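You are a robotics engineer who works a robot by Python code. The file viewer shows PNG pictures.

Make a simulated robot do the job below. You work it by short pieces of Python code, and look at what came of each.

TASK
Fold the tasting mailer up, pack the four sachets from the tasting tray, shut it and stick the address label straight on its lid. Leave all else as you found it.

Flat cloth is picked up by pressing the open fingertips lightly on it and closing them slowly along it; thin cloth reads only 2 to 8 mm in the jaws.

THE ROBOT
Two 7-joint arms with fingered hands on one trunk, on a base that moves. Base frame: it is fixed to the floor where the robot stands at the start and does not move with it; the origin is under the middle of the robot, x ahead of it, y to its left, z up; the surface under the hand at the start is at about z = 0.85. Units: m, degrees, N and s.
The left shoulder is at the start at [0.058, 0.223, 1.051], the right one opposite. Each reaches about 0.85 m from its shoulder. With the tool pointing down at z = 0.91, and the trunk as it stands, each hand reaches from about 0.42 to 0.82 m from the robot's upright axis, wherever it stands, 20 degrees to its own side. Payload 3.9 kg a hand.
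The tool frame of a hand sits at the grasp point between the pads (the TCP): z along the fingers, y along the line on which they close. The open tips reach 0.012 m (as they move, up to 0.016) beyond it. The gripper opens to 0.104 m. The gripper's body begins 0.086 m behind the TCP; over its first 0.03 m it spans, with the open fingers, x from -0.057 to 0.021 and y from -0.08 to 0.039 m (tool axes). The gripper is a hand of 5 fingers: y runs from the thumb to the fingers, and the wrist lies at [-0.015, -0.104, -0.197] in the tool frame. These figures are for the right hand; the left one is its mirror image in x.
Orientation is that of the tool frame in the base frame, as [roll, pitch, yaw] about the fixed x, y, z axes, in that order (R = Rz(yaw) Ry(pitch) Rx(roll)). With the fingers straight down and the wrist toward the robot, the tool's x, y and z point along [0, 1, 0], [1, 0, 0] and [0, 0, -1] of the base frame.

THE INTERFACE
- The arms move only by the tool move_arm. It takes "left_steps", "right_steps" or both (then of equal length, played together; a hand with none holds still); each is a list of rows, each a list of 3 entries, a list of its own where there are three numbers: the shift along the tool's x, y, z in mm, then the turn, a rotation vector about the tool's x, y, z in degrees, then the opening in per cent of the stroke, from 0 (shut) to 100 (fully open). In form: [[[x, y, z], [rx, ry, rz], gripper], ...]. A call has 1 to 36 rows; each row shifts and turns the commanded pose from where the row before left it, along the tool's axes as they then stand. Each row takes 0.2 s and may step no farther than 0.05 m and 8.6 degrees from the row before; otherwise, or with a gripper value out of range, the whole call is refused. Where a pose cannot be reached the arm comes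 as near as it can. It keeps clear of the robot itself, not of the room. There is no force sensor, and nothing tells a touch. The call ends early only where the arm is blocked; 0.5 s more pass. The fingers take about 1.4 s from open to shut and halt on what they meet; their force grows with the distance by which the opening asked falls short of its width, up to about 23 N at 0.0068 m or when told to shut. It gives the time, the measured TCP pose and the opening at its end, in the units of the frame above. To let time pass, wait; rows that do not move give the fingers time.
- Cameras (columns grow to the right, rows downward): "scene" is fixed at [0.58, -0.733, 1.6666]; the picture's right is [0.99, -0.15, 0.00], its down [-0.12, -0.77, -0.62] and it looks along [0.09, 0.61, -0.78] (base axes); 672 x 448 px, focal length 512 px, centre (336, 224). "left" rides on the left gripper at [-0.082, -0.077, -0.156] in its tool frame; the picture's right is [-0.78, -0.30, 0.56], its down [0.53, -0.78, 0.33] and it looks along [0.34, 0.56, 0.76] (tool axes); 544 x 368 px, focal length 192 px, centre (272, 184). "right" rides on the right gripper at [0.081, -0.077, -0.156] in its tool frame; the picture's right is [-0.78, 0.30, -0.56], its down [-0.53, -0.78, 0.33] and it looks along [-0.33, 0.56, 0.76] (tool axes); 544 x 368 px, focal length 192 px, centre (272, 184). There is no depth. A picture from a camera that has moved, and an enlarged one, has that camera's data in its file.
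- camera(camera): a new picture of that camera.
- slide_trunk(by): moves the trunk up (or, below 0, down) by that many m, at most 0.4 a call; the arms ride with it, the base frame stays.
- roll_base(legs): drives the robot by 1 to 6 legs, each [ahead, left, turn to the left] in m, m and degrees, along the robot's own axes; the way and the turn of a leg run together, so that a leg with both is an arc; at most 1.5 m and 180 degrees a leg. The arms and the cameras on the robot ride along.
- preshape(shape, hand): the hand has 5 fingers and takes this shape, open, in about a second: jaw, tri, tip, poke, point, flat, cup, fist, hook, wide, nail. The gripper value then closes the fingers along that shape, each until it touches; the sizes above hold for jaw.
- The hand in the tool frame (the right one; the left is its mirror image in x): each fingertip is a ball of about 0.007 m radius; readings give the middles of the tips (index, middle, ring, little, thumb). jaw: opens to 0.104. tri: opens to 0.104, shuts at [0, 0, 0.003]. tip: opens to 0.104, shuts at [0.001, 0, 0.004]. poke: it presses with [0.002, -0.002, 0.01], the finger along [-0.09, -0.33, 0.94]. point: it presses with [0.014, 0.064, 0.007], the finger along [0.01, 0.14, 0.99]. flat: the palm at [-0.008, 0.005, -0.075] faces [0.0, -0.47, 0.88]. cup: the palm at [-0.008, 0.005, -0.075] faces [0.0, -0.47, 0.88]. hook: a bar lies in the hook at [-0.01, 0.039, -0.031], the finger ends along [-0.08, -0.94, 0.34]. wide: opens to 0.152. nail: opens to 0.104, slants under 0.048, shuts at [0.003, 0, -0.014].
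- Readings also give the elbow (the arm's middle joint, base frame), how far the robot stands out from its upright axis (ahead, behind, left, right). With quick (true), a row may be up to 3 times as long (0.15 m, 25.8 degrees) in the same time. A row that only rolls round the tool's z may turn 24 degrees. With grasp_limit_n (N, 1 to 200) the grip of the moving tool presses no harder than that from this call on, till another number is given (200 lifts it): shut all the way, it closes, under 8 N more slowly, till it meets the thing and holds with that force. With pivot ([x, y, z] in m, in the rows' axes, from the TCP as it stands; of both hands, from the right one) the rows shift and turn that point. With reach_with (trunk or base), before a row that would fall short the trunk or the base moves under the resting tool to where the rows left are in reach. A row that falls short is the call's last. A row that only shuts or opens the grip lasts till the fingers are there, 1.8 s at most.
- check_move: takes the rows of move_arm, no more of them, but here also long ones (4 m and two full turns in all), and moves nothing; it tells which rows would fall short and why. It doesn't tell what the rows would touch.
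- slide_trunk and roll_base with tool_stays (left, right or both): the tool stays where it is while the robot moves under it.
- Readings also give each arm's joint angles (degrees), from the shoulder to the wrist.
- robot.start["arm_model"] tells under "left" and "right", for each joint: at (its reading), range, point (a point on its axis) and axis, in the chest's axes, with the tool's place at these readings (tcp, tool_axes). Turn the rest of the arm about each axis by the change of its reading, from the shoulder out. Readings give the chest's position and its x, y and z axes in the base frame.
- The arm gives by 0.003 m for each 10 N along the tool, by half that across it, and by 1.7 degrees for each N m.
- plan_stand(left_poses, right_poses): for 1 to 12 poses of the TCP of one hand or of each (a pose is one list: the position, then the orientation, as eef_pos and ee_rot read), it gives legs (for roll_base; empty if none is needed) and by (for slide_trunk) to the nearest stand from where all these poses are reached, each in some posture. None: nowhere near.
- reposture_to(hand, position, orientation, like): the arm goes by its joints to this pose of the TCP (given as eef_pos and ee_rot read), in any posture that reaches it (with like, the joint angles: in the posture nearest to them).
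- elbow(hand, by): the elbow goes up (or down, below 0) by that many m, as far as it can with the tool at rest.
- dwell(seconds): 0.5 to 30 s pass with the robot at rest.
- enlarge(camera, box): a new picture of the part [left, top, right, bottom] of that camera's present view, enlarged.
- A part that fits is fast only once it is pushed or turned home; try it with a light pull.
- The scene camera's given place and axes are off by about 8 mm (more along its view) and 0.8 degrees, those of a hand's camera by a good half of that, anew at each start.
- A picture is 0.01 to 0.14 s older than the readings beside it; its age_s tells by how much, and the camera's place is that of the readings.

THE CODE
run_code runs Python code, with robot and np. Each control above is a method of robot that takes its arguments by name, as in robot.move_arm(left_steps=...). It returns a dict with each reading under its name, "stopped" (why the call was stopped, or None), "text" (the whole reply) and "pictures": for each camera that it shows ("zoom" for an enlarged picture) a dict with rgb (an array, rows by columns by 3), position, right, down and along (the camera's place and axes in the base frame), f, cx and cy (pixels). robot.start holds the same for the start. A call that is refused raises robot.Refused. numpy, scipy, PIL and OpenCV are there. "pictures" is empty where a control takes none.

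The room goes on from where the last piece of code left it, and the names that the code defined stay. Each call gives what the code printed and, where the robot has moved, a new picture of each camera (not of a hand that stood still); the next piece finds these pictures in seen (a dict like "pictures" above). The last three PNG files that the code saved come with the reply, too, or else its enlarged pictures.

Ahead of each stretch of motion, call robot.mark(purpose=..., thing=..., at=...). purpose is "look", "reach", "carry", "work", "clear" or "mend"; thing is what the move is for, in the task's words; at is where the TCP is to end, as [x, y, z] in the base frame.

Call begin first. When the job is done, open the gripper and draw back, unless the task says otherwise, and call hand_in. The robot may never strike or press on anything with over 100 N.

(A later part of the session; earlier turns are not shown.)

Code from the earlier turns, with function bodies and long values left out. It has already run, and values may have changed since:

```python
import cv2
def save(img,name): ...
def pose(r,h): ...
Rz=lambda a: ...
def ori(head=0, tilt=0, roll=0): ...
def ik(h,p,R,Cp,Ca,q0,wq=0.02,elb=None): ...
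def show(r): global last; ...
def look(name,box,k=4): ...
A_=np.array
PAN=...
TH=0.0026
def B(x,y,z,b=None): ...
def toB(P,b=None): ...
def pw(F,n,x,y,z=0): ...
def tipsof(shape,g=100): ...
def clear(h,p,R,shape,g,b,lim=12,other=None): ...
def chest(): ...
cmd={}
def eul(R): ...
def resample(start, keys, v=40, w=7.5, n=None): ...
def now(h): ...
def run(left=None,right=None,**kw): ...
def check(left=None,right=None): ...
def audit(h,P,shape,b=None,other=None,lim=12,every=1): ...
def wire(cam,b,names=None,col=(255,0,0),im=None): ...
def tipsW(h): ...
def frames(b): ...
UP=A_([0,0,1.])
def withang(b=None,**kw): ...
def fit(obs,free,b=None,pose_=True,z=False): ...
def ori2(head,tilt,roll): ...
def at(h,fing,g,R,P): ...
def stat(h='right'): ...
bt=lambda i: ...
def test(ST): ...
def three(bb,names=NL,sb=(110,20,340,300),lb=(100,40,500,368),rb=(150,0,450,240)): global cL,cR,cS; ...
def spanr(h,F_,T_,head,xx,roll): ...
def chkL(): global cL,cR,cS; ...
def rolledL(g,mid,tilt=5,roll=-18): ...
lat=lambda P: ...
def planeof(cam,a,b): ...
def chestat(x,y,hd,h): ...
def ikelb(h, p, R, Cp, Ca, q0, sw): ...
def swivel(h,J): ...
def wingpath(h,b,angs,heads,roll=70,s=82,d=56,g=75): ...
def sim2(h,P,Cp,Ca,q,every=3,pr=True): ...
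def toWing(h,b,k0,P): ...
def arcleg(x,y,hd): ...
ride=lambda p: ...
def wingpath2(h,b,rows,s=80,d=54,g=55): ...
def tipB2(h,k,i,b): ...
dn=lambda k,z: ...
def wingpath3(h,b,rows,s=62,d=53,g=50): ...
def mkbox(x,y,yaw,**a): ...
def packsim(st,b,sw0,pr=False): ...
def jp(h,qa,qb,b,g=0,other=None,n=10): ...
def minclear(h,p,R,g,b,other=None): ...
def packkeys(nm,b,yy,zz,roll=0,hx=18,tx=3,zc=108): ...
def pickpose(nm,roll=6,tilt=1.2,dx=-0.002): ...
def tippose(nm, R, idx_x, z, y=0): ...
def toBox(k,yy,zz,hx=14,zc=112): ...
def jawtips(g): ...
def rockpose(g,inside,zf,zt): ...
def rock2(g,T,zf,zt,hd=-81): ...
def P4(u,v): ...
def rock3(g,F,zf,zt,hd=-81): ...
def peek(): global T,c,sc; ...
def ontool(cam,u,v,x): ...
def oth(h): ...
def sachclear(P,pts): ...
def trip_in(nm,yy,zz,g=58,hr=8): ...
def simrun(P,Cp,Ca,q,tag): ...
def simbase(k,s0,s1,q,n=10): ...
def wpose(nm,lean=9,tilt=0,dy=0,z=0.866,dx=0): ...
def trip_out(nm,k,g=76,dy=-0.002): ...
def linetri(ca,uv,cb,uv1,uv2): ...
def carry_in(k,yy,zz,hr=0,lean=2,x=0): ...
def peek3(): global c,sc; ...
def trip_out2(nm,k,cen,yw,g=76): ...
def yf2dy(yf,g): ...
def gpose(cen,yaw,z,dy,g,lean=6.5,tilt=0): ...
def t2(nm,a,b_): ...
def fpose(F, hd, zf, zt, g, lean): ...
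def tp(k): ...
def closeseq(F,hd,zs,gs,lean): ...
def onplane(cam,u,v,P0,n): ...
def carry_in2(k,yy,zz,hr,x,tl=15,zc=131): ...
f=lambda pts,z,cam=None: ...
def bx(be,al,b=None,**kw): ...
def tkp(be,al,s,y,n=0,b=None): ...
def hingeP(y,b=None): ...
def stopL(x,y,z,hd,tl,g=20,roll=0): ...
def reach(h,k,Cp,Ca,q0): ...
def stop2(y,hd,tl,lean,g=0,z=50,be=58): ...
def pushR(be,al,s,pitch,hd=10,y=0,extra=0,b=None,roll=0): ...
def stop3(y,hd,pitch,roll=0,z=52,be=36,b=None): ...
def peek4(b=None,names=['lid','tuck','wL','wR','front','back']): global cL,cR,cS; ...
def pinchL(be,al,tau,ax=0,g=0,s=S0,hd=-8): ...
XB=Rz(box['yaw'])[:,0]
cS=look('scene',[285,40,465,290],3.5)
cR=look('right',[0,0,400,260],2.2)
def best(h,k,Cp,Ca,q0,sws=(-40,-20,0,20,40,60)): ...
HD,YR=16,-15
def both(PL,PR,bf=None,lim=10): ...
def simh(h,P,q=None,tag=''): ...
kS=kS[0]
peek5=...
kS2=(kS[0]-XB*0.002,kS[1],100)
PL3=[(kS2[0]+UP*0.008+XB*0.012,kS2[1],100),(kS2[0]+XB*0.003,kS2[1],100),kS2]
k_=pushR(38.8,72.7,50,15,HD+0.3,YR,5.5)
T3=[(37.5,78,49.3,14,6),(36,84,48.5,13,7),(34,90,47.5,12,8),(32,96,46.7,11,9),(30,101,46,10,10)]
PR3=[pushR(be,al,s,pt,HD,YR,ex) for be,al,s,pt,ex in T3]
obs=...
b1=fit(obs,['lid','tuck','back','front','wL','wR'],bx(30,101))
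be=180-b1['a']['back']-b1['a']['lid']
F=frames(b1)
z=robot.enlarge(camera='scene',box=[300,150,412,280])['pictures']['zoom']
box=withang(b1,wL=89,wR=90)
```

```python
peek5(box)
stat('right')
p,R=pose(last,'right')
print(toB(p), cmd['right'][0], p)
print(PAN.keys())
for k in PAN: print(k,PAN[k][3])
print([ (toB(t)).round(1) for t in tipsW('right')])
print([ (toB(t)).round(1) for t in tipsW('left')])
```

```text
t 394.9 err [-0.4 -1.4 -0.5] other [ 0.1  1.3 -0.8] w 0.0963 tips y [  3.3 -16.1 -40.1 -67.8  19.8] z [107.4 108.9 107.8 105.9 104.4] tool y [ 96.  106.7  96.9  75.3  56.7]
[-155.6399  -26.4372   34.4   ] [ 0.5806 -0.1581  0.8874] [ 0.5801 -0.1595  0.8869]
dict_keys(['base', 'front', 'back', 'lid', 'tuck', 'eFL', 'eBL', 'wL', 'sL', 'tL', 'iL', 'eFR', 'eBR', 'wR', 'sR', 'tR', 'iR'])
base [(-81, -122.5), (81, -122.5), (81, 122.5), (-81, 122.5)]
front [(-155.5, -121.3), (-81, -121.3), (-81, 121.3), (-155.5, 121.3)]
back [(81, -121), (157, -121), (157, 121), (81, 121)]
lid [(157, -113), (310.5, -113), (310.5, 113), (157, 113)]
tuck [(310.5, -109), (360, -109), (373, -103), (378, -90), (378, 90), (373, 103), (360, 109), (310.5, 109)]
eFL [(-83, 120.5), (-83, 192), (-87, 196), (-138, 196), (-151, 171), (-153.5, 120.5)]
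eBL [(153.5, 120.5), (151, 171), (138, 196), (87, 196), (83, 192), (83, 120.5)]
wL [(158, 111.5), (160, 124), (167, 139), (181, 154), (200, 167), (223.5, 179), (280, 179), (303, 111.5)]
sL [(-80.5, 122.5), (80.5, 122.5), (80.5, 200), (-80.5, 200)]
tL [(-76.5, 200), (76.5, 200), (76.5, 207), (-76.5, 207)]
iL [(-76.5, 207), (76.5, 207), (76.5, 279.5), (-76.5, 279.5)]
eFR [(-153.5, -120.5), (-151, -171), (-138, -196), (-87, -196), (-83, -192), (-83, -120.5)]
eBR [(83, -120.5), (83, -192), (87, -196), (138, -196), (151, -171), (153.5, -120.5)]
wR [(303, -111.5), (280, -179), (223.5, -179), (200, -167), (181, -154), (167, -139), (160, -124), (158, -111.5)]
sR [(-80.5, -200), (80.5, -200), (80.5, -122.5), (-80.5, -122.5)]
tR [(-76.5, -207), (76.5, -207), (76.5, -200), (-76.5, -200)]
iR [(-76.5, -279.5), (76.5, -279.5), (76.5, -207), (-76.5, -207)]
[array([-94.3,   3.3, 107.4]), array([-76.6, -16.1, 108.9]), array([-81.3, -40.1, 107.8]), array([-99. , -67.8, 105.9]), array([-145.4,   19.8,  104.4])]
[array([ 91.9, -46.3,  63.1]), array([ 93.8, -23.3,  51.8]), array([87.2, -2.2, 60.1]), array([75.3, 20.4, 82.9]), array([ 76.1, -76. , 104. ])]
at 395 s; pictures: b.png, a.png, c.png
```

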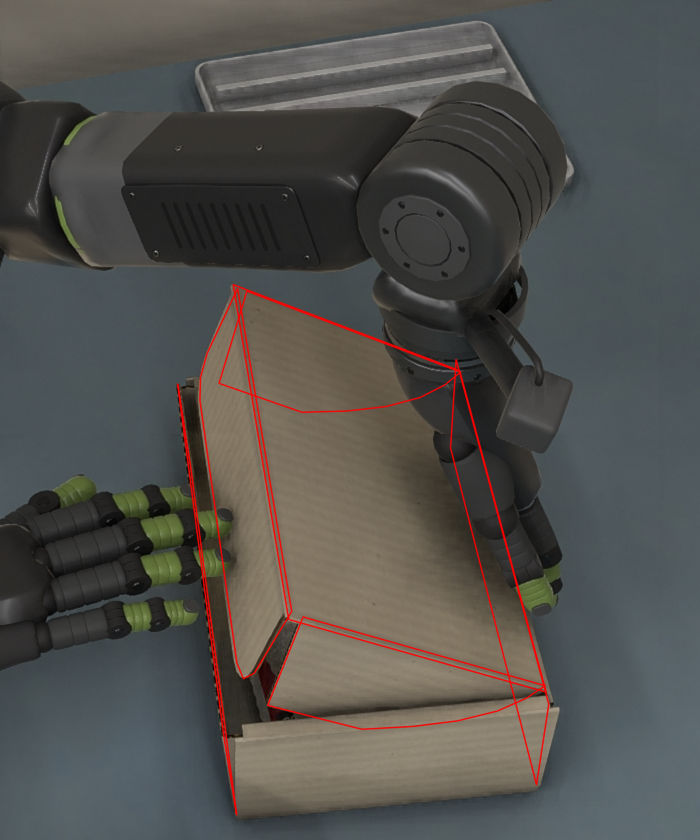

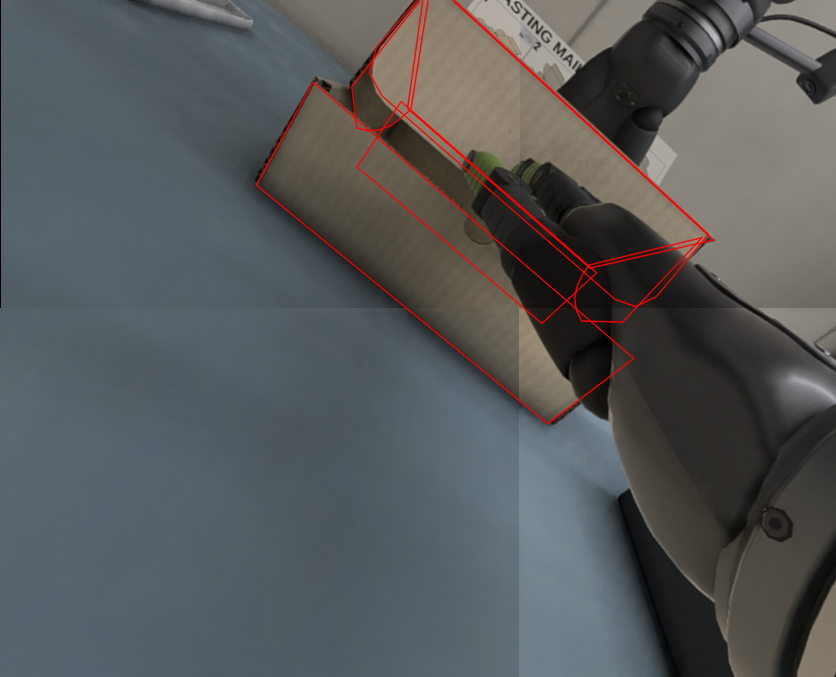

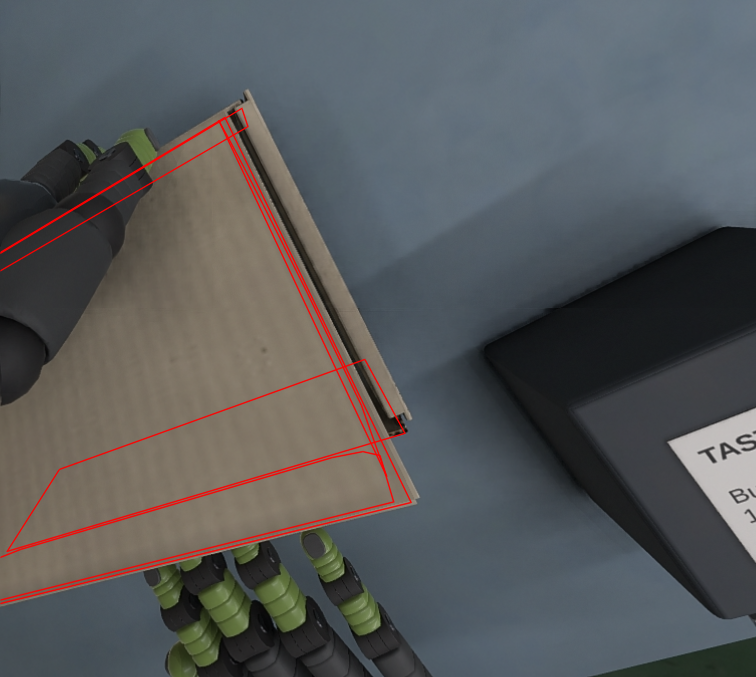

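```python
p0,R0r=pose(last,'right')
be0=180-box['a']['back']-box['a']['lid']; al0=box['a']['tuck']; print(be0,al0)
F0=frames(box)
Tm=tipsW('right')[1]; Tr=tipsW('right')[2]
for T in (Tm,Tr):
    q=(T-F0['tuck'][1])@F0['tuck'][0]*1000; print('tuck coords',q.round(1))
qm=((Tm+Tr)/2-F0['tuck'][1])@F0['tuck'][0]*1000
def relR(be,al):
    F=frames(bx(be,al)); return pw(F,'tuck',*qm)-pw(F0,'tuck',*qm)
for be,al in [(31.4,101.2),(28,101),(25,101),(23,100),(22,100),(21,100),(21,98),(20,98)]:
    d=relR(be,al); bb=bx(be,al); F=frames(bb)
    print(be,al,'d',(d@Rz(box['yaw'])*1000).round(1),'tip',toB(pw(F,'tuck',378,0,0)).round(1),toB(pw(F,'tuck',378,0,-1.5)).round(1),'wall',toB(pw(F,'front',-155.5,0,3)).round(1), clear('right',p0+d,R0r,'flat',100,bb,8))
print(TH)
```

```text
31.36152568961129 101.24887701548568
tuck coords [361.1 -16.1  -5.6]
tuck coords [363.8 -40.1  -9.6]
31.4 101.2 d [-0.  -0.   0.1] tip [-77.2  -0.   91.2] [-78.6   0.   91.7] wall [-84.2   0.   73.2] tuck:midT -3(362,-16)
28 101 d [-1.9 -0.  -9.1] tip [-78.2   0.   82.1] [-79.6   0.   82.6] wall [-84.2   0.   73.2] tuck:midT -3(362,-16)
25 101 d [ -3.    0.  -17.4] tip [-78.4   0.   74. ] [-79.8   0.   74.3] wall [-84.2   0.   73.2] front:idxT 8(-169,3) | tuck:midT -4(362,-16)
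23 100 d [ -4.3  -0.  -22.6] tip [-79.4  -0.   68.8] [-80.8  -0.   69.1] wall [-84.2   0.   73.2] front:ringT 4(-167,-39) | tuck:midT -4(362,-16)
22 100 d [ -4.5  -0.  -25.4] tip [-79.3  -0.   66.1] [-80.7  -0.   66.4] wall [-84.2   0.   73.2] front:ringT 1(-164,-39) | tuck:midT -4(362,-16)
21 100 d [ -4.6   0.  -28.2] tip [-79.1   0.   63.3] [-80.6   0.   63.6] wall [-84.2   0.   73.2] front:ringT -2(-161,-39) | tuck:midT -4(362,-16)
21 98 d [ -6.3   0.  -27.6] tip [-81.4   0.   63.8] [-82.9   0.   64.2] wall [-84.2   0.   73.2] front:ringT -1(-162,-39) | tuck:midT -4(362,-16)
20 98 d [ -6.4  -0.  -30.4] tip [-81.2   0.   61.1] [-82.6   0.   61.4] wall [-84.2   0.   73.2] front:ringT -4(-159,-39) | tuck:midT -4(362,-16)
0.0026
at 395 s; pictures: none, as the robot has not moved
```

```python
pc,Rc=cmd['right']
keys=[(pc+relR(be,al),Rc,100) for be,al in [(29.5,101.5),(27.5,102),(25.5,102),(23.5,102),(22.3,101.5),(21.6,101)]]
PR=keys
r=check(right=PR)
if 'every row' in r['text']:
    robot.mark(purpose='work',thing='mailer lid (tuck in behind the front wall)',at=PR[-1][0].round(3).tolist())
    r=run(right=PR); stat('right'); peek5(bx(21.6,101))
```

```text
every row is in reach
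right fingertips at the last pose, as now bent (base frame): [[0.643, -0.133, 0.932], [0.659, -0.152, 0.934], [0.654, -0.176, 0.932], [0.635, -0.203, 0.93], [0.592, -0.115, 0.93]]
t 396.6 stopped None
left [0.7341, -0.1838, 0.9528] [-144.1, 1.4, 95.0] w 0.0959 flat q [63.0, 18.3, -24.0, 57.2, 32.5, -110.7, 44.8] elb [0.536, 0.0118, 1.0762]
right [0.5781, -0.1586, 0.8597] [147.3, 0.3, 103.0] w 0.0963 flat q [68.9, 5.7, -110.5, 96.0, -14.2, -52.2, 97.9] elb [0.2658, -0.4749, 1.0748]
right err mm [ 1.2 -0.6 -0.8] deg [-0.1 -0.7  0.1] tips [[12.0, 96.0, -24.9], [-10.4, 104.3, -17.7], [-33.3, 96.9, -24.5], [-55.3, 75.3, -36.1], [41.5, 56.7, -46.9]]
t 396.6 err [ 1.2 -0.6 -0.8] other [0.6 1.7 0.7] w 0.0963 tips y [  4.1 -14.7 -39.3 -67.   20.7] z [80.  78.5 80.3 78.5 77.1] tool y [ 96.  104.3  96.9  75.3  56.7]
at 397 s; pictures: scene, right, b.png, a.png, c.png
```

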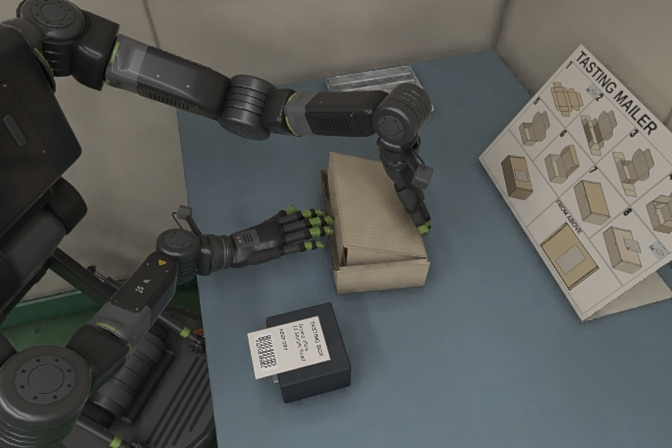

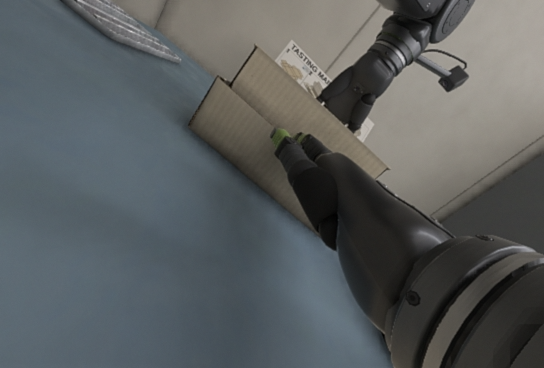

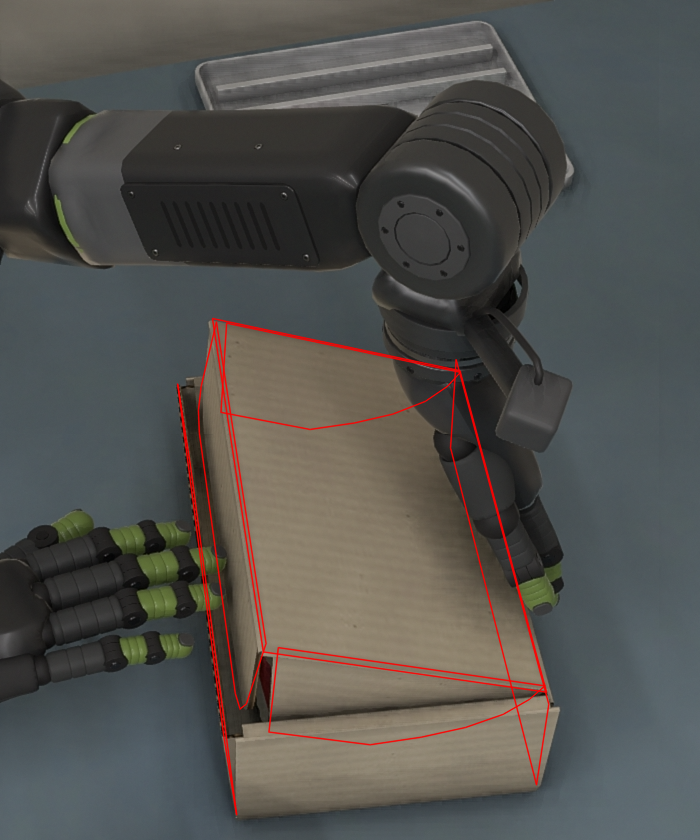

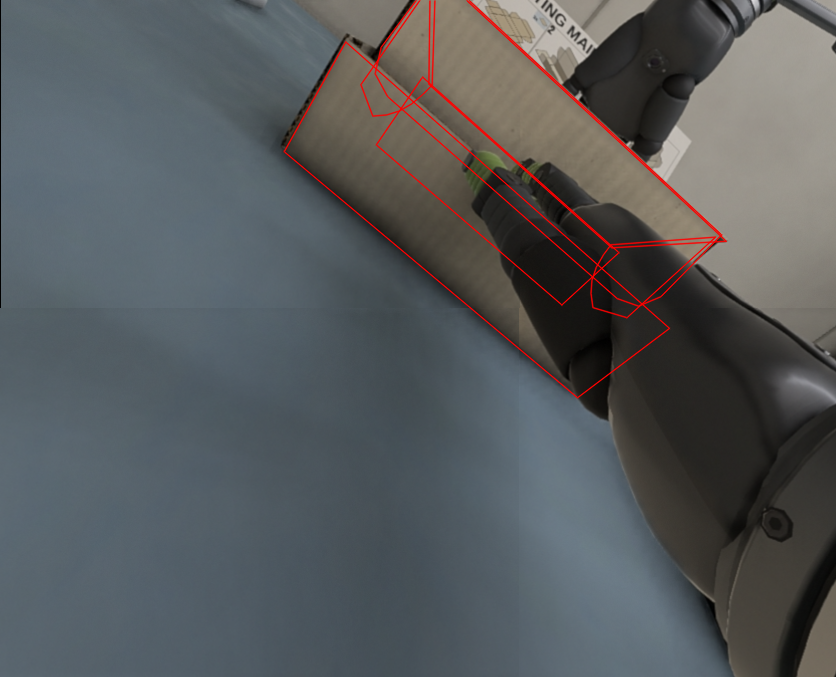

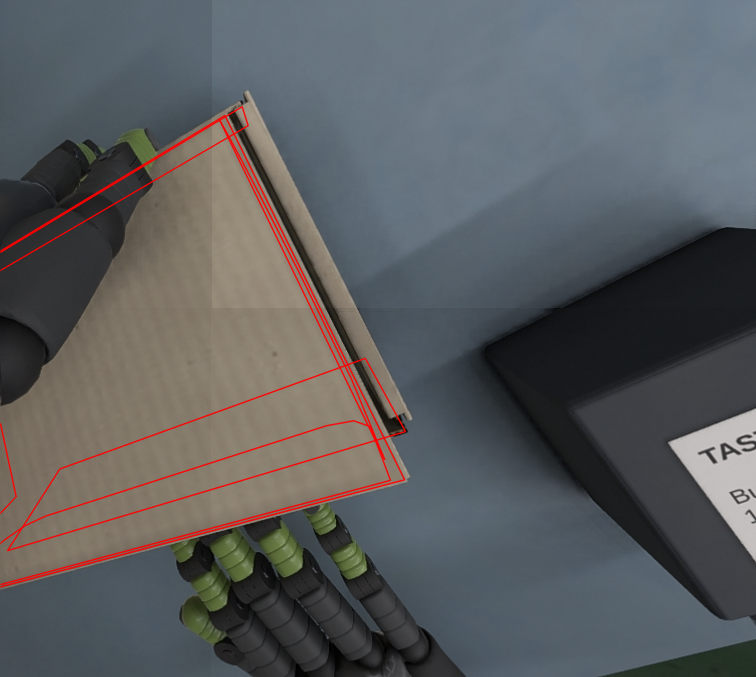

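```python
c1=look('scene',[310,150,390,290],6); save(c1['rgb'],'a.png')
c2=look('right',[170,30,330,180],5); save(c2['rgb'],'b.png')
```

```text
at 397 s; pictures: a.png, b.png
```

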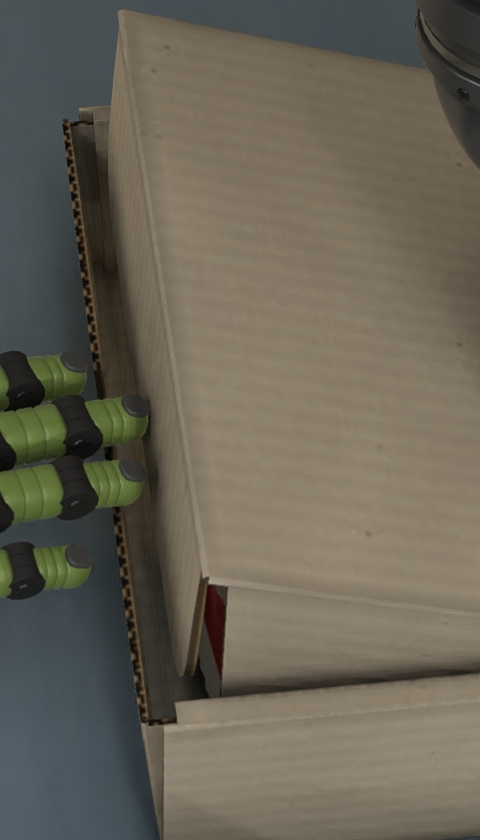

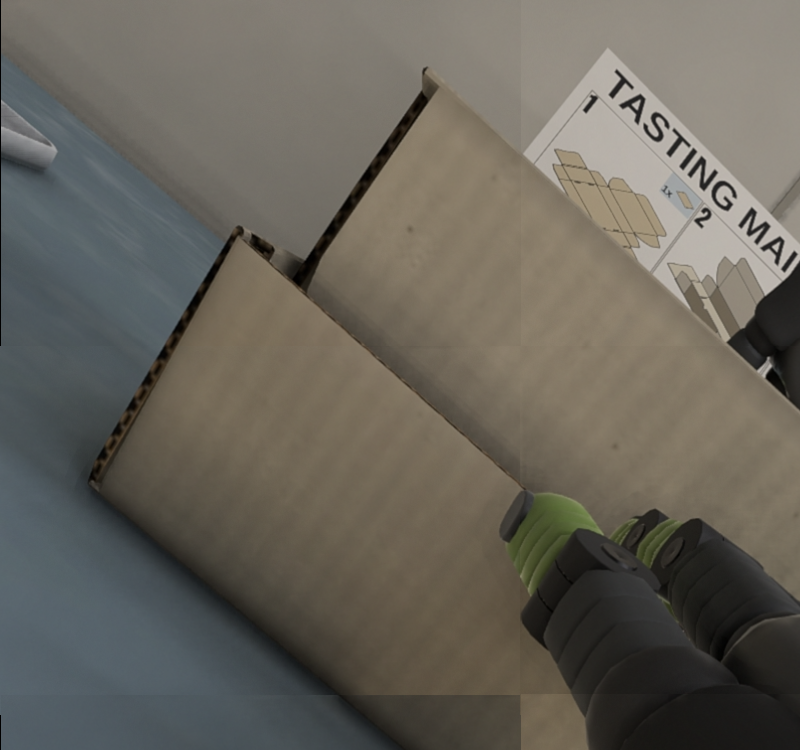

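```python
pc,Rc=cmd['right']; X=Rz(box['yaw'])[:,0]; Z=A_([0,0,1.])
PR=[(pc-X*a/1000+Z*z/1000,Rc,100) for a,z in [(2.5,0),(5,0),(8,0),(12,1),(17,6),(20,20)]]
audit('right',PR,'flat',bx(21.6,96),lim=4)
r=check(right=PR)
if 'every row' in r['text']:
    robot.mark(purpose='reach',thing='mailer lid (from the tuck to the top)',at=PR[-1][0].round(3).tolist())
    r=run(right=PR); stat('right'); peek5(bx(21.6,96))
```

```text
0 front:ringT -1(-162,-38) | tuck:midT -7(363,-15)
1 front:ringT -1(-162,-38) | tuck:midT -5(364,-15)
2 front:ringT 0(-163,-38) | tuck:midT -2(365,-15)
3 front:midT 2(-164,-15) | tuck:midT 2(365,-15)
every row is in reach
right fingertips at the last pose, as now bent (base frame): [[0.623, -0.132, 0.952], [0.639, -0.151, 0.951], [0.634, -0.175, 0.952], [0.615, -0.203, 0.95], [0.572, -0.114, 0.95]]
t 399.2 stopped None
left [0.7324, -0.1844, 0.9509] [-143.6, 1.5, 95.3] w 0.0959 flat q [62.8, 18.3, -23.8, 57.1, 32.7, -110.8, 45.0] elb [0.536, 0.0118, 1.0762]
right [0.5589, -0.159, 0.8798] [147.7, 0.2, 103.0] w 0.0963 flat q [70.8, 7.3, -110.2, 102.5, -11.5, -56.2, 96.2] elb [0.2671, -0.4881, 1.0851]
right err mm [ 2.  -1.8 -0.7] deg [-0.1 -0.3  0.1] tips [[12.0, 96.0, -24.9], [-11.1, 105.8, -20.0], [-33.3, 96.9, -24.5], [-55.3, 75.3, -36.1], [41.5, 56.7, -46.9]]
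t 399.2 err [ 2.  -1.8 -0.7] other [-1.1  1.1 -1.2] w 0.0963 tips y [  2.9 -16.5 -40.5 -68.2  19.5] z [ 99.6 100.8  99.9  98.2  97.1] tool y [ 96.  105.8  96.9  75.3  56.7]
at 399 s; pictures: scene, right, b.png, a.png, c.png
```

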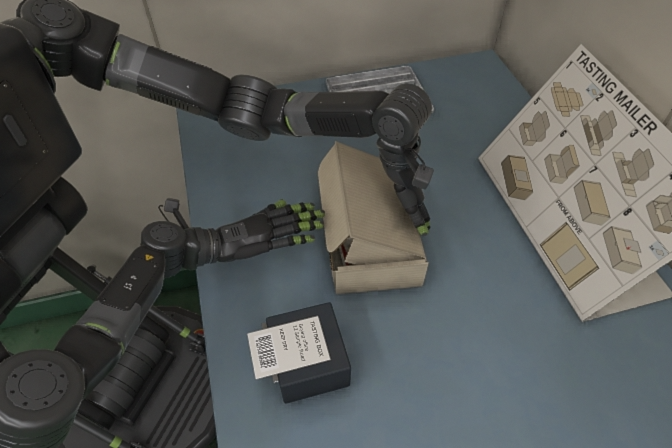

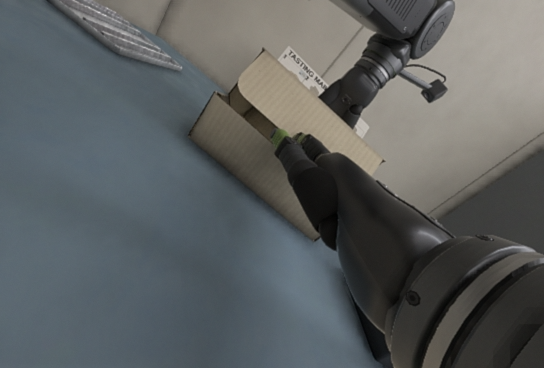

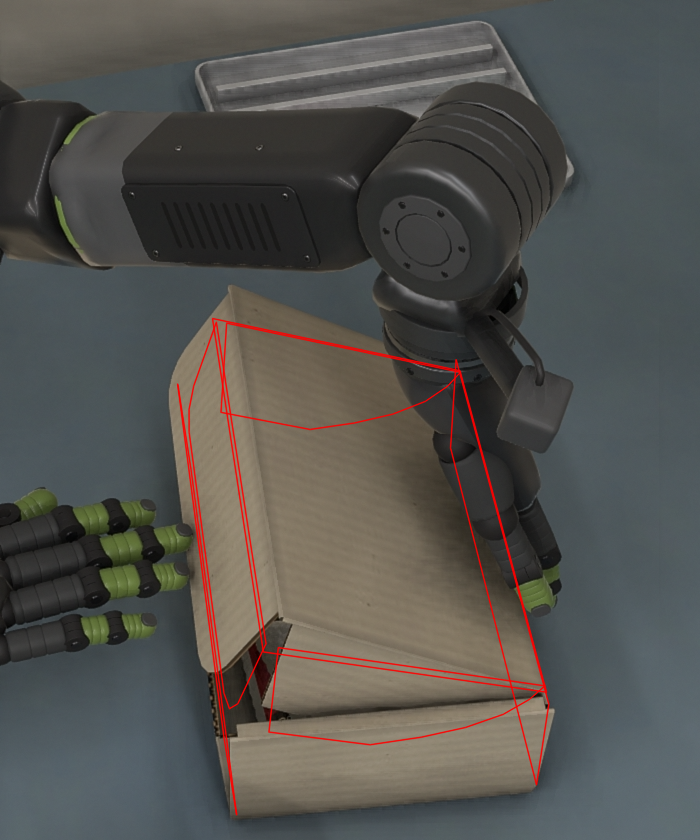

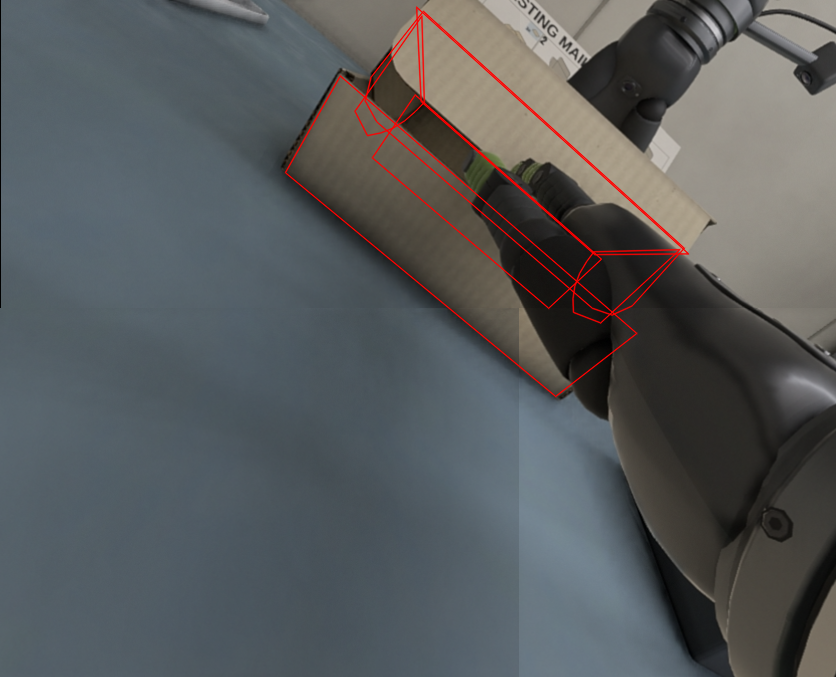

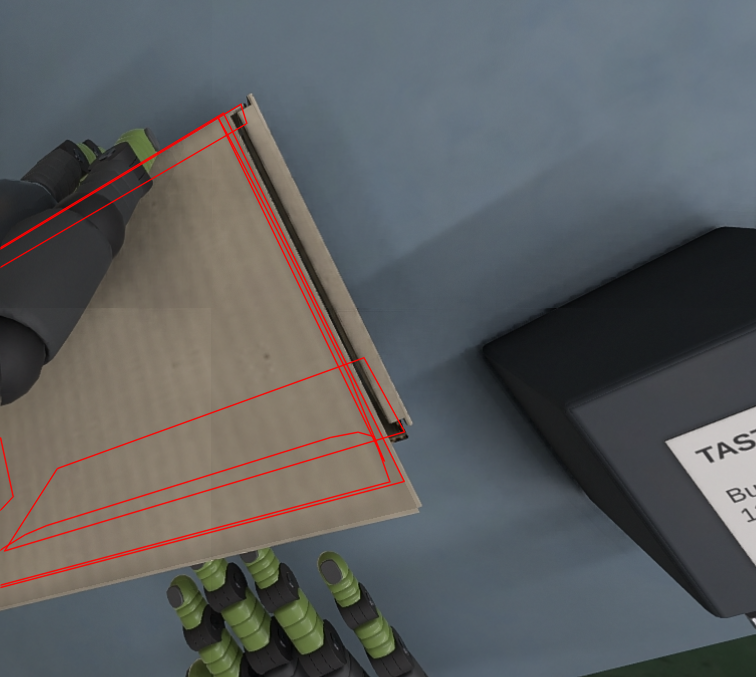

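```python
cS=look('scene',[290,120,450,300],5); save(cS['rgb'],'b.png')
cR=look('right',[160,20,420,260],3.5); save(cR['rgb'],'a.png')
cL=look('left',[200,60,460,368],3); save(cL['rgb'],'c.png')
```

```text
at 399 s; pictures: b.png, a.png, c.png
```

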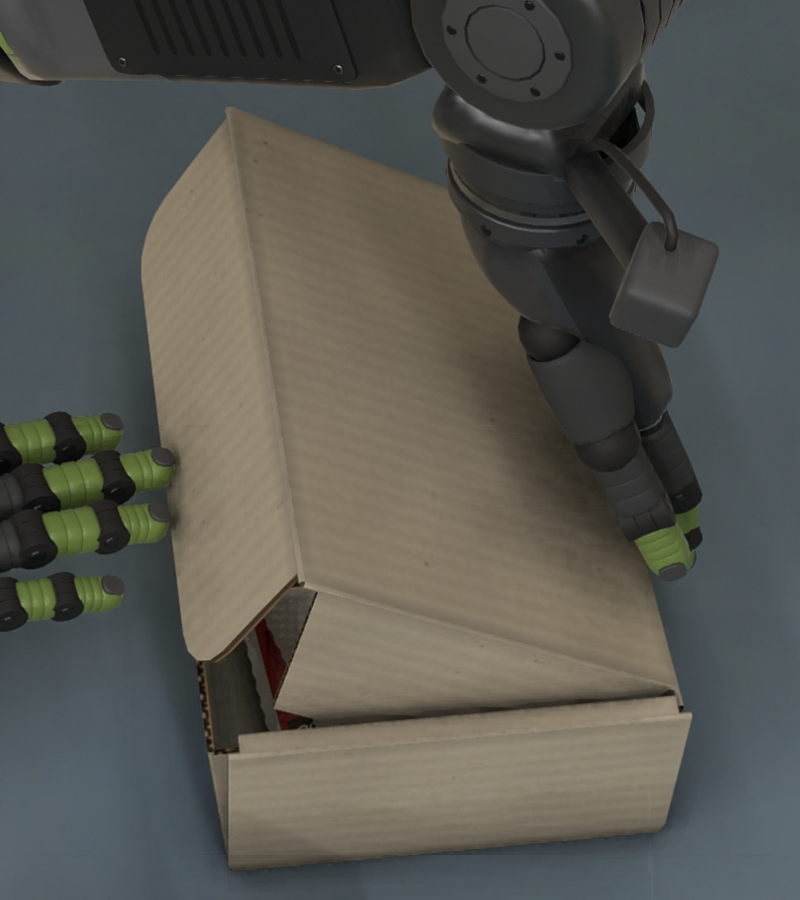

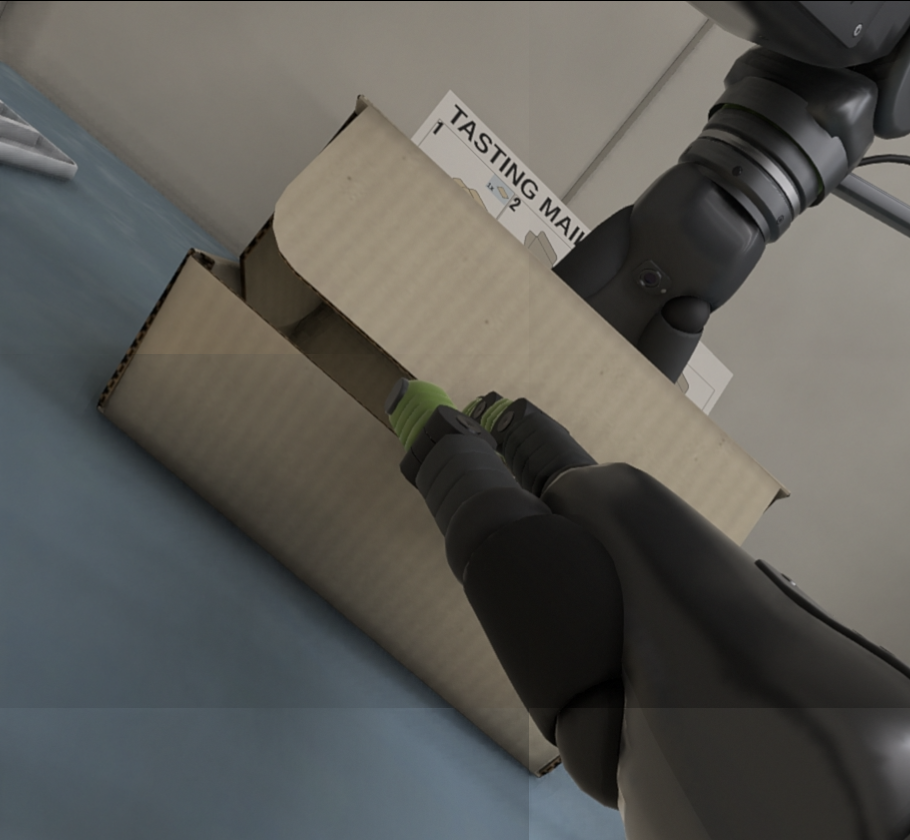

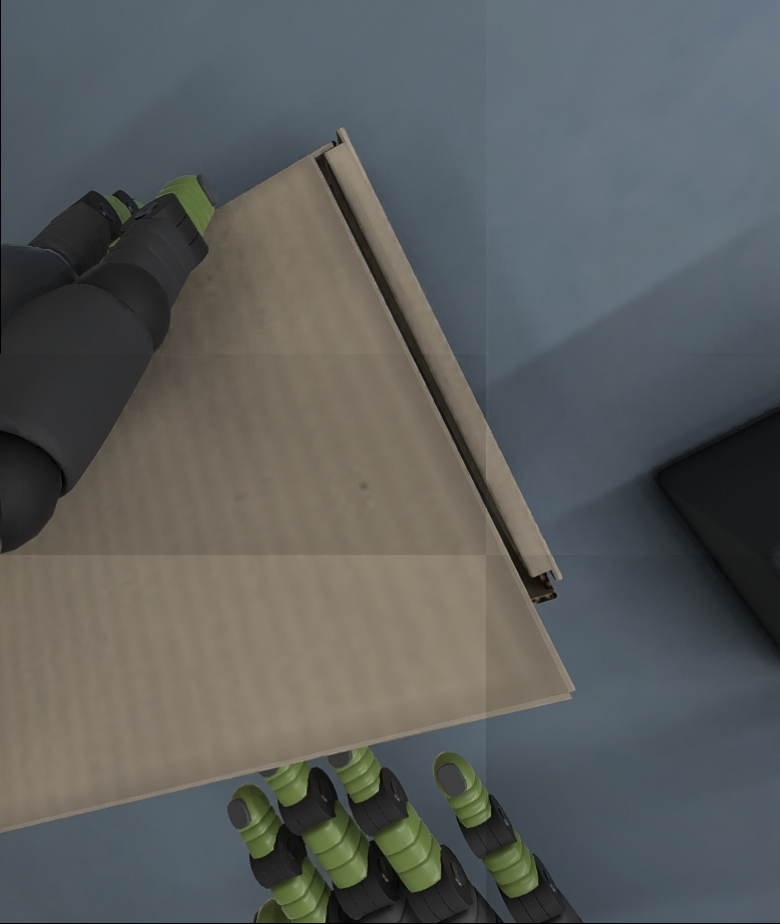

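```python
obs=[(cS,'lid',(310.5,113),(229,108)),(cS,'lid',(310.5,-113),(301,583)),(cS,'sR',(-80.5,-122.5),(231,868)),(cS,'sR',(-80.5,-200),(228,754)),(cS,'sR',(80.5,-200),(691,713)),(cS,'sR',(80.5,-122.5),(665,831)),
(cS,'front',(-155.5,-121.3),(210,751)),(cS,'lid',(157,-113),(677,694)),(cS,'tuck',(360,-109),(222,655)),(cS,'tuck',(378,-90),(186,648)),
(cR,'lid',(310.5,113),(362,96)),(cR,'lid',(310.5,-113),(788,496)),(cR,'front',(-155.5,121.3),(193,251)),(cR,'front',(-81,121.3),(100,408)),(cR,'front',(-81,-121.3),(538,775)),
(cL,'lid',(310.5,-113),(573,693)),(cL,'lid',(157,-113),(314,157)),(cL,'front',(-155.5,-121.3),(555,597)),(cL,'sR',(-80.5,-200),(562,578)),(cL,'sR',(80.5,-200),(343,128))]
b2=fit(obs,['lid','tuck','front','back'],withang(box,lid=55,tuck=75))
print('beta',180-b2['a']['back']-b2['a']['lid'])
nm=['lid','tuck','wL','wR','front','back','sR']
save(wire(cS,b2,nm),'b.png'); save(wire(cR,b2,nm),'a.png')
print(clear('right',*pose(last,'right'),'flat',100,b2,8)); print(clear('left',*pose(last,'left'),'flat',100,b2,12))
print(toB(b2['c']))
```

```text
c [ 0.7352 -0.141   0.8525] yaw -2.9 {'front': 84.9, 'back': 93.2, 'lid': 55.3, 'wR': 90.0, 'eBR': 90.7, 'sR': 90.0, 'eFR': 90.0, 'tR': 80.0, 'iR': 101.0, 'eBL': 92.0, 'eFL': 88.0, 'sL': 90.0, 'tL': 80.0, 'iL': 101.0, 'wL': 89.0, 'tuck': 87.0} tip None res [  4.   0.   4.   5.  -2.  -1.   0.  -4.   1.  -3.  -2.  -3.   1.   6.  -3.   2.   0.   3.   1.  -8.  -1.   7.   0.   2.  -1.  11.   6.   8.  -2.
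   1.   1.   3.   2.   2.   4.  -1.  -8.   8. -10.   2.]
beta 31.573991981011332
tuck:midT -5(379,-15)
back:idx2 -3(157,-42) | lid:litT -4(165,22)
[-1.4411 -1.7588  0.    ]
at 399 s; pictures: b.png, a.png
```

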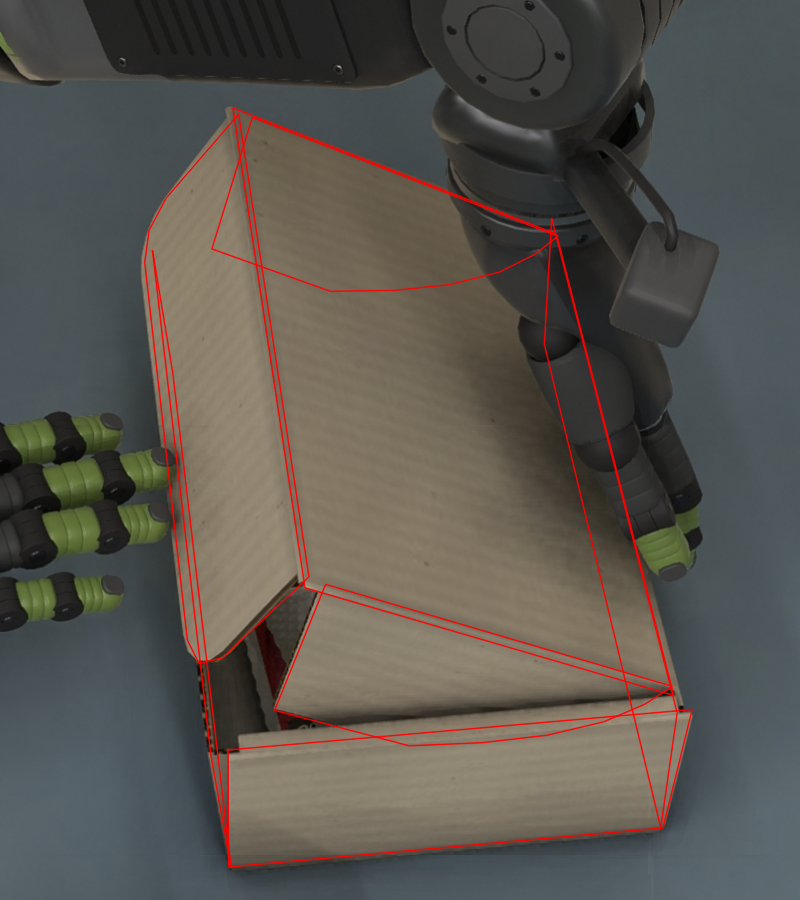

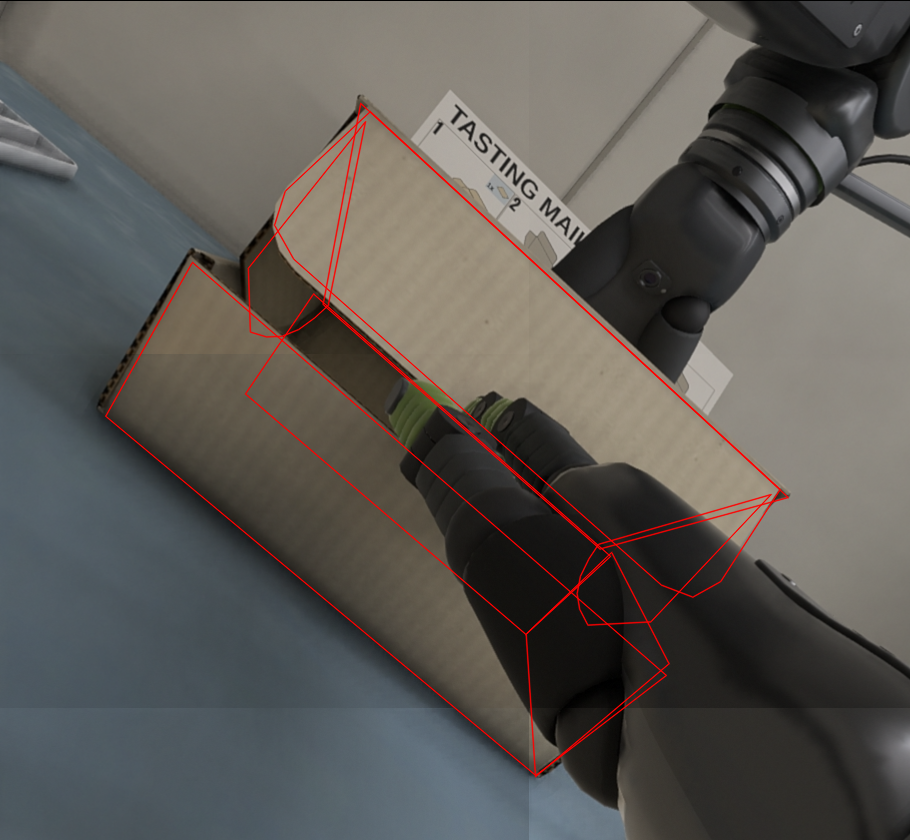

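```python
box=b2
def pinch(be,al,s,g,tilt,hd=12,y=0,ex=0,b=None):
    b=b or box; F=frames(bx(be,al,b)); R=ori(b['yaw']+hd,tilt,0)
    return (at('right',4,g,R,pw(F,'tuck',310.5+s,y,-(1.3+8-ex))),R,g)
def fgap(k,be,al,b=None):
    F=frames(bx(be,al,b or box)); T=k[0]+tipsof('jaw',k[2])@k[1].T/1000
    q=(T[:4]-F['lid'][1])@F['lid'][0]*1000
    return (-q[:,2]-1.3-7.5).round(1),(310.5-q[:,0]).round(0),q[:,1].round(0)
for be,al,tl in [(40,65,10),(36,83,16),(32,101,20),(32,101,16),(21,101,28),(21,101,24)]:
    for g in (50,56,62):
        k=pinch(be,al,44,g,tl); print(be,al,tl,g,'tcp',toB(k[0]).round(),'th',toB(k[0]+k[1]@tipsof('jaw',g)[4]/1000).round(),fgap(k,be,al),clear('right',k[0],k[1],'jaw',g,bx(be,al),3,oth('right')))
pc,Rc=cmd['right']; print(toB(pc), eul(Rc) if 'eul' in globals() else '')
```

```text
40 65 10 50 tcp [-55.   6. 169.] th [-85.   0. 163.] (array([-1.1,  2. ,  7. , 18.9]), array([12., 16., 16.,  6.]), array([ 19.,   2., -14., -30.])) lid:idxT -1(299,19) | tuck:thT -0(354,0) | HANDS lit1-wrist 1
40 65 10 56 tcp [-52.   7. 170.] th [-85.   0. 163.] (array([ 4.3,  7.2, 12.2, 24.1]), array([16., 20., 20., 10.]), array([ 20.,   4., -13., -29.])) tuck:thT -0(354,0) | HANDS lit1-wrist -4
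40 65 10 62 tcp [-48.   8. 171.] th [-85.   0. 163.] (array([ 9.6, 12.3, 17.4, 29.4]), array([20., 24., 24., 14.]), array([ 22.,   5., -11., -28.])) tuck:thT -0(354,0) | HANDS lit1-wrist -8
36 83 16 50 tcp [-55.   6. 148.] th [-84.  -0. 139.] (array([-6.1, -3.2,  1.5, 12.8]), array([22., 27., 27., 17.]), array([ 19.,   2., -15., -31.])) lid:idxT -6(288,19) | tuck:thT -0(355,0) | HANDS lit1-wrist 17
36 83 16 56 tcp [-52.   7. 150.] th [-84.  -0. 139.] (array([-0.6,  2.2,  6.9, 18.2]), array([27., 31., 31., 21.]), array([ 20.,   3., -13., -30.])) lid:idxT -1(284,20) | tuck:thT -0(355,0) | HANDS lit1-wrist 12
36 83 16 62 tcp [-49.   8. 151.] th [-84.  -0. 139.] (array([ 4.9,  7.5, 12.3, 23.6]), array([31., 35., 35., 24.]), array([ 21.,   5., -12., -28.])) tuck:thT -0(355,0) | HANDS lit1-wrist 8
32 101 20 50 tcp [-50.   6. 130.] th [-78.  -0. 118.] (array([-8.3, -5.6, -1.1, 10. ]), array([36., 41., 41., 31.]), array([ 18.,   2., -15., -31.])) lid:idxT -8(274,18) | tuck:thT 0(355,-0) | HANDS lit1-th1 21
32 101 20 56 tcp [-46.   7. 131.] th [-78.  -0. 118.] (array([-2.9, -0.3,  4.3, 15.4]), array([40., 45., 45., 35.]), array([ 20.,   3., -14., -30.])) lid:idxT -3(270,20) | tuck:thT 0(355,-0) | HANDS lit1-th1 17
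32 101 20 62 tcp [-43.   7. 132.] th [-78.  -0. 118.] (array([ 2.6,  5. ,  9.6, 20.8]), array([44., 49., 49., 38.]), array([ 21.,   4., -12., -29.])) lid:idxT 3(266,21) | tuck:thT 0(355,-0) | HANDS ring1-palm 13
32 101 16 50 tcp [-49.   6. 128.] th [-78.  -0. 118.] (array([-11.2,  -8.6,  -3.9,   8. ]), array([39., 44., 44., 35.]), array([ 19.,   2., -15., -31.])) lid:midT -8(267,2) | tuck:thT 0(355,-0) | HANDS lit1-th1 17
32 101 16 56 tcp [-46.   7. 129.] th [-78.  -0. 118.] (array([-6. , -3.6,  1.2, 13.2]), array([44., 48., 49., 39.]), array([ 20.,   3., -13., -30.])) lid:idxT -6(267,20) | tuck:thT 0(355,-0) | HANDS lit1-th1 13
32 101 16 62 tcp [-42.   8. 130.] th [-78.  -0. 118.] (array([-0.8,  1.5,  6.3, 18.3]), array([48., 53., 53., 43.]), array([ 21.,   5., -12., -28.])) lid:idxT -1(262,21) | tuck:thT 0(355,-0) | HANDS lit1-th1 10
21 101 28 50 tcp [-57.   6. 103.] th [-83.  -0.  88.] (array([-10. ,  -7.9,  -3.9,   7.3]), array([38., 43., 44., 35.]), array([ 18.,   1., -16., -33.])) lid:idxT -8(272,18) | tuck:thT -0(355,0)
21 101 28 56 tcp [-54.   6. 105.] th [-83.  -0.  88.] (array([-4.7, -2.8,  1.3, 12.5]), array([43., 47., 48., 39.]), array([ 19.,   2., -14., -31.])) lid:idxT -5(268,19) | tuck:thT -0(355,0) | HANDS lit1-th1 37
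21 101 28 62 tcp [-51.   7. 107.] th [-83.  -0.  88.] (array([ 0.6,  2.3,  6.5, 17.7]), array([47., 52., 53., 43.]), array([ 20.,   4., -13., -30.])) lid:idxT 1(263,20) | tuck:thT -0(355,0) | HANDS lit1-th1 33
21 101 24 50 tcp [-56.   6. 101.] th [-83.  -0.  88.] (array([-13. , -11.1,  -6.9,   5.1]), array([41., 46., 47., 39.]), array([ 18.,   2., -15., -32.])) lid:ringT -7(263,-15) | tuck:thT -0(355,0) | HANDS lit1-th1 38
21 101 24 56 tcp [-53.   6. 103.] th [-83.   0.  88.] (array([-8. , -6.3, -2. , 10. ]), array([46., 51., 52., 43.]), array([ 19.,   3., -14., -31.])) lid:idxT -8(264,19) | tuck:thT -0(355,0) | HANDS lit1-th1 33
21 101 24 62 tcp [-50.   7. 104.] th [-83.  -0.  88.] (array([-3.1, -1.5,  2.9, 15. ]), array([51., 55., 57., 47.]), array([ 21.,   4., -13., -30.])) lid:idxT -3(260,21) | tuck:thT -0(355,0) | HANDS lit1-th1 29
[-177.197   -25.0948   28.0252] [147.99999999999997, 1.2722218725854067e-14, 102.89419845459224]
at 399 s; pictures: none, as the robot has not moved
```

```python
C,r_,n=oth('right')
for k in ['wrist','palm','th1','th2','cam','idx1','lit1']:
    m=A_([x==k for x in n]); Q=A_([toB(c) for c in C[m]]); print(k,Q[0].round(),Q[-1].round(),(r_[m][[0,-1]]*1000).round())
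q0=A_(last['right_joint angles'])
for hd,y in [(4,0),(4,-25),(10,-25),(10,0)]:
  print('hd',hd,'y',y)
  for be,al,tl,g in [(40,65,25,50),(36,83,28,50),(32,101,30,50),(21,101,35,50)]:
    k=pinch(be,al,44,g,tl,hd,y); q,e,J=ik('right',k[0],k[1],*chest(),q0)
    print(' ',be,al,tl,g,fgap(k,be,al)[:2],clear('right',k[0],k[1],'jaw',g,bx(be,al),3,oth('right')),q.round(),round(e,1))
```

```text
wrist [ 29. -19. 320.] [ 31. -21. 255.] [48. 42.]
palm [ 37. -34. 216.] [ 55.   5. 158.] [20. 17.]
th1 [ 31. -44. 192.] [ 53. -58. 152.] [17. 13.]
th2 [ 53. -58. 152.] [ 71. -69. 120.] [10. 10.]
cam [  41. -122.  289.] [ 30. -20. 280.] [26. 12.]
idx1 [ 69. -42. 146.] [ 80. -43. 101.] [10. 10.]
lit1 [ 53.  11. 146.] [ 74.  17. 118.] [10. 10.]
hd 4 y 0
  40 65 25 50 (array([ 9.3, 11.2, 13.9, 20.8]), array([  0.,   2.,   0., -14.])) tuck:thT -0(354,0) | HANDS ring1-wrist 7 [ 87. -10. -93.  80.  27. -61.  77.] 0.0
  36 83 28 50 (array([ 2.2,  4.1,  6.8, 13.9]), array([14., 16., 14.,  0.])) lid:idxT 2(297,10) | tuck:thT -0(354,0) | HANDS ring1-wrist 20 [ 84.  -9. -96.  81.  19. -60.  82.] 0.0
  32 101 30 50 (array([-1.2,  0.5,  3.3, 10.8]), array([29., 31., 29., 16.])) lid:idxT -1(281,10) | tuck:thT 0(355,-0) | HANDS mid1-palm 30 [ 82. -10. -98.  79.  14. -58.  85.] 0.0
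  21 101 35 50 (array([-4.5, -3.2, -0.3,  8.5]), array([35., 37., 35., 23.])) lid:idxT -5(276,10) | tuck:thT -0(355,0) [  77.   -9. -101.   80.    2.  -58.   92.] 0.0
hd 4 y -25
  40 65 25 50 (array([ 9.3, 11.2, 13.9, 20.8]), array([  0.,   2.,   0., -14.])) tuck:thT -0(354,-25) | HANDS mid1-wrist 7 [ 88.  -6. -94.  82.  28. -59.  77.] 0.0
  36 83 28 50 (array([ 2.2,  4.1,  6.8, 13.9]), array([14., 16., 14.,  0.])) lid:idxT 2(297,-15) | tuck:thT -0(354,-25) | HANDS mid1-wrist 20 [ 85.  -5. -97.  83.  20. -58.  82.] 0.0
  32 101 30 50 (array([-1.2,  0.5,  3.3, 10.8]), array([29., 31., 29., 16.])) lid:idxT -1(281,-15) | tuck:thT 0(355,-25) | HANDS ring1-th1 28 [ 83.  -6. -99.  81.  14. -56.  86.] 0.0
  21 101 35 50 (array([-4.5, -3.2, -0.3,  8.5]), array([35., 37., 35., 23.])) lid:idxT -5(276,-15) | tuck:thT -0(355,-25) [  77.   -5. -101.   83.    2.  -57.   92.] 0.0
hd 10 y -25
  40 65 25 50 (array([ 8.4, 11.4, 15.3, 23.3]), array([ -1.,   3.,   2., -11.])) tuck:thT -0(354,-25) | HANDS mid1-wrist 6 [ 90.  -4. -97.  82.  31. -51.  75.] 0.0
  36 83 28 50 (array([ 1.4,  4.3,  8.1, 16.2]), array([12., 16., 15.,  3.])) lid:idxT 1(298,-9) | tuck:thT -0(354,-25) | HANDS mid1-wrist 19 [  88.   -4. -100.   83.   22.  -50.   82.] 0.0
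  32 101 30 50 (array([-1.9,  0.7,  4.4, 12.9]), array([28., 32., 31., 20.])) lid:idxT -2(282,-9) | tuck:thT 0(355,-25) | HANDS ring1-th1 25 [  85.   -4. -101.   82.   16.  -48.   85.] 0.0
  21 101 35 50 (array([-5. , -3. ,  0.5,  9.9]), array([33., 37., 37., 27.])) lid:idxT -5(277,-10) | tuck:thT -0(355,-25) [  79.   -3. -103.   83.    2.  -49.   93.] 0.0
hd 10 y 0
  40 65 25 50 (array([ 8.4, 11.4, 15.3, 23.3]), array([ -1.,   3.,   2., -11.])) tuck:thT -0(354,0) | HANDS ring1-wrist 5 [ 89.  -8. -95.  80.  30. -53.  75.] 0.0
  36 83 28 50 (array([ 1.4,  4.3,  8.1, 16.2]), array([12., 16., 15.,  3.])) lid:idxT 1(298,16) | tuck:thT -0(354,0) | HANDS ring1-wrist 19 [ 87.  -7. -98.  81.  22. -52.  81.] 0.0
  32 101 30 50 (array([-1.9,  0.7,  4.4, 12.9]), array([28., 32., 31., 20.])) lid:idxT -2(282,16) | tuck:thT 0(355,-0) | HANDS ring1-wrist 29 [  84.   -8. -100.   79.   16.  -50.   85.] 0.0
  21 101 35 50 (array([-5. , -3. ,  0.5,  9.9]), array([33., 37., 37., 27.])) lid:idxT -5(277,15) | tuck:thT -0(355,0) [  78.   -7. -102.   81.    2.  -51.   92.] 0.0
at 399 s; pictures: none, as the robot has not moved
```

```python
pc,Rc=cmd['right']; R1=ori2(4,30,0)
keys=[(pc-X*0.012,Rc,100),(pc-X*0.038+Z*0.008,Rc,100),(B(-208,-12,100),ori2(10,31,0),100),(B(-165,0,170),R1,100)]
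PR=resample(now('right'),keys[:2],v=13)+resample(keys[1],keys[2:],v=35)
for be,al in [(33,65),(40,65),(45,62)]:
    print(be,al); audit('right',PR[2:],'flat',bx(be,al),oth('right'),lim=12)
print(clear('right',keys[-1][0],R1,'jaw',100,bx(42,62),25,oth('right')))
simh('right',PR); r=check(right=PR)
```

```text
33 65
40 65
45 62

right  9 err 0.0 dq 6 J6 -79..-56 elb zmin 1.08 latmax -0.44 [ 82.  -2. -95. 108.  13. -79.  87.]
every row is in reach
right fingertips at the last pose, as now bent (base frame): [[0.642, -0.121, 1.092], [0.654, -0.144, 1.092], [0.645, -0.166, 1.092], [0.62, -0.189, 1.091], [0.596, -0.093, 1.091]]
at 399 s; pictures: scene
```

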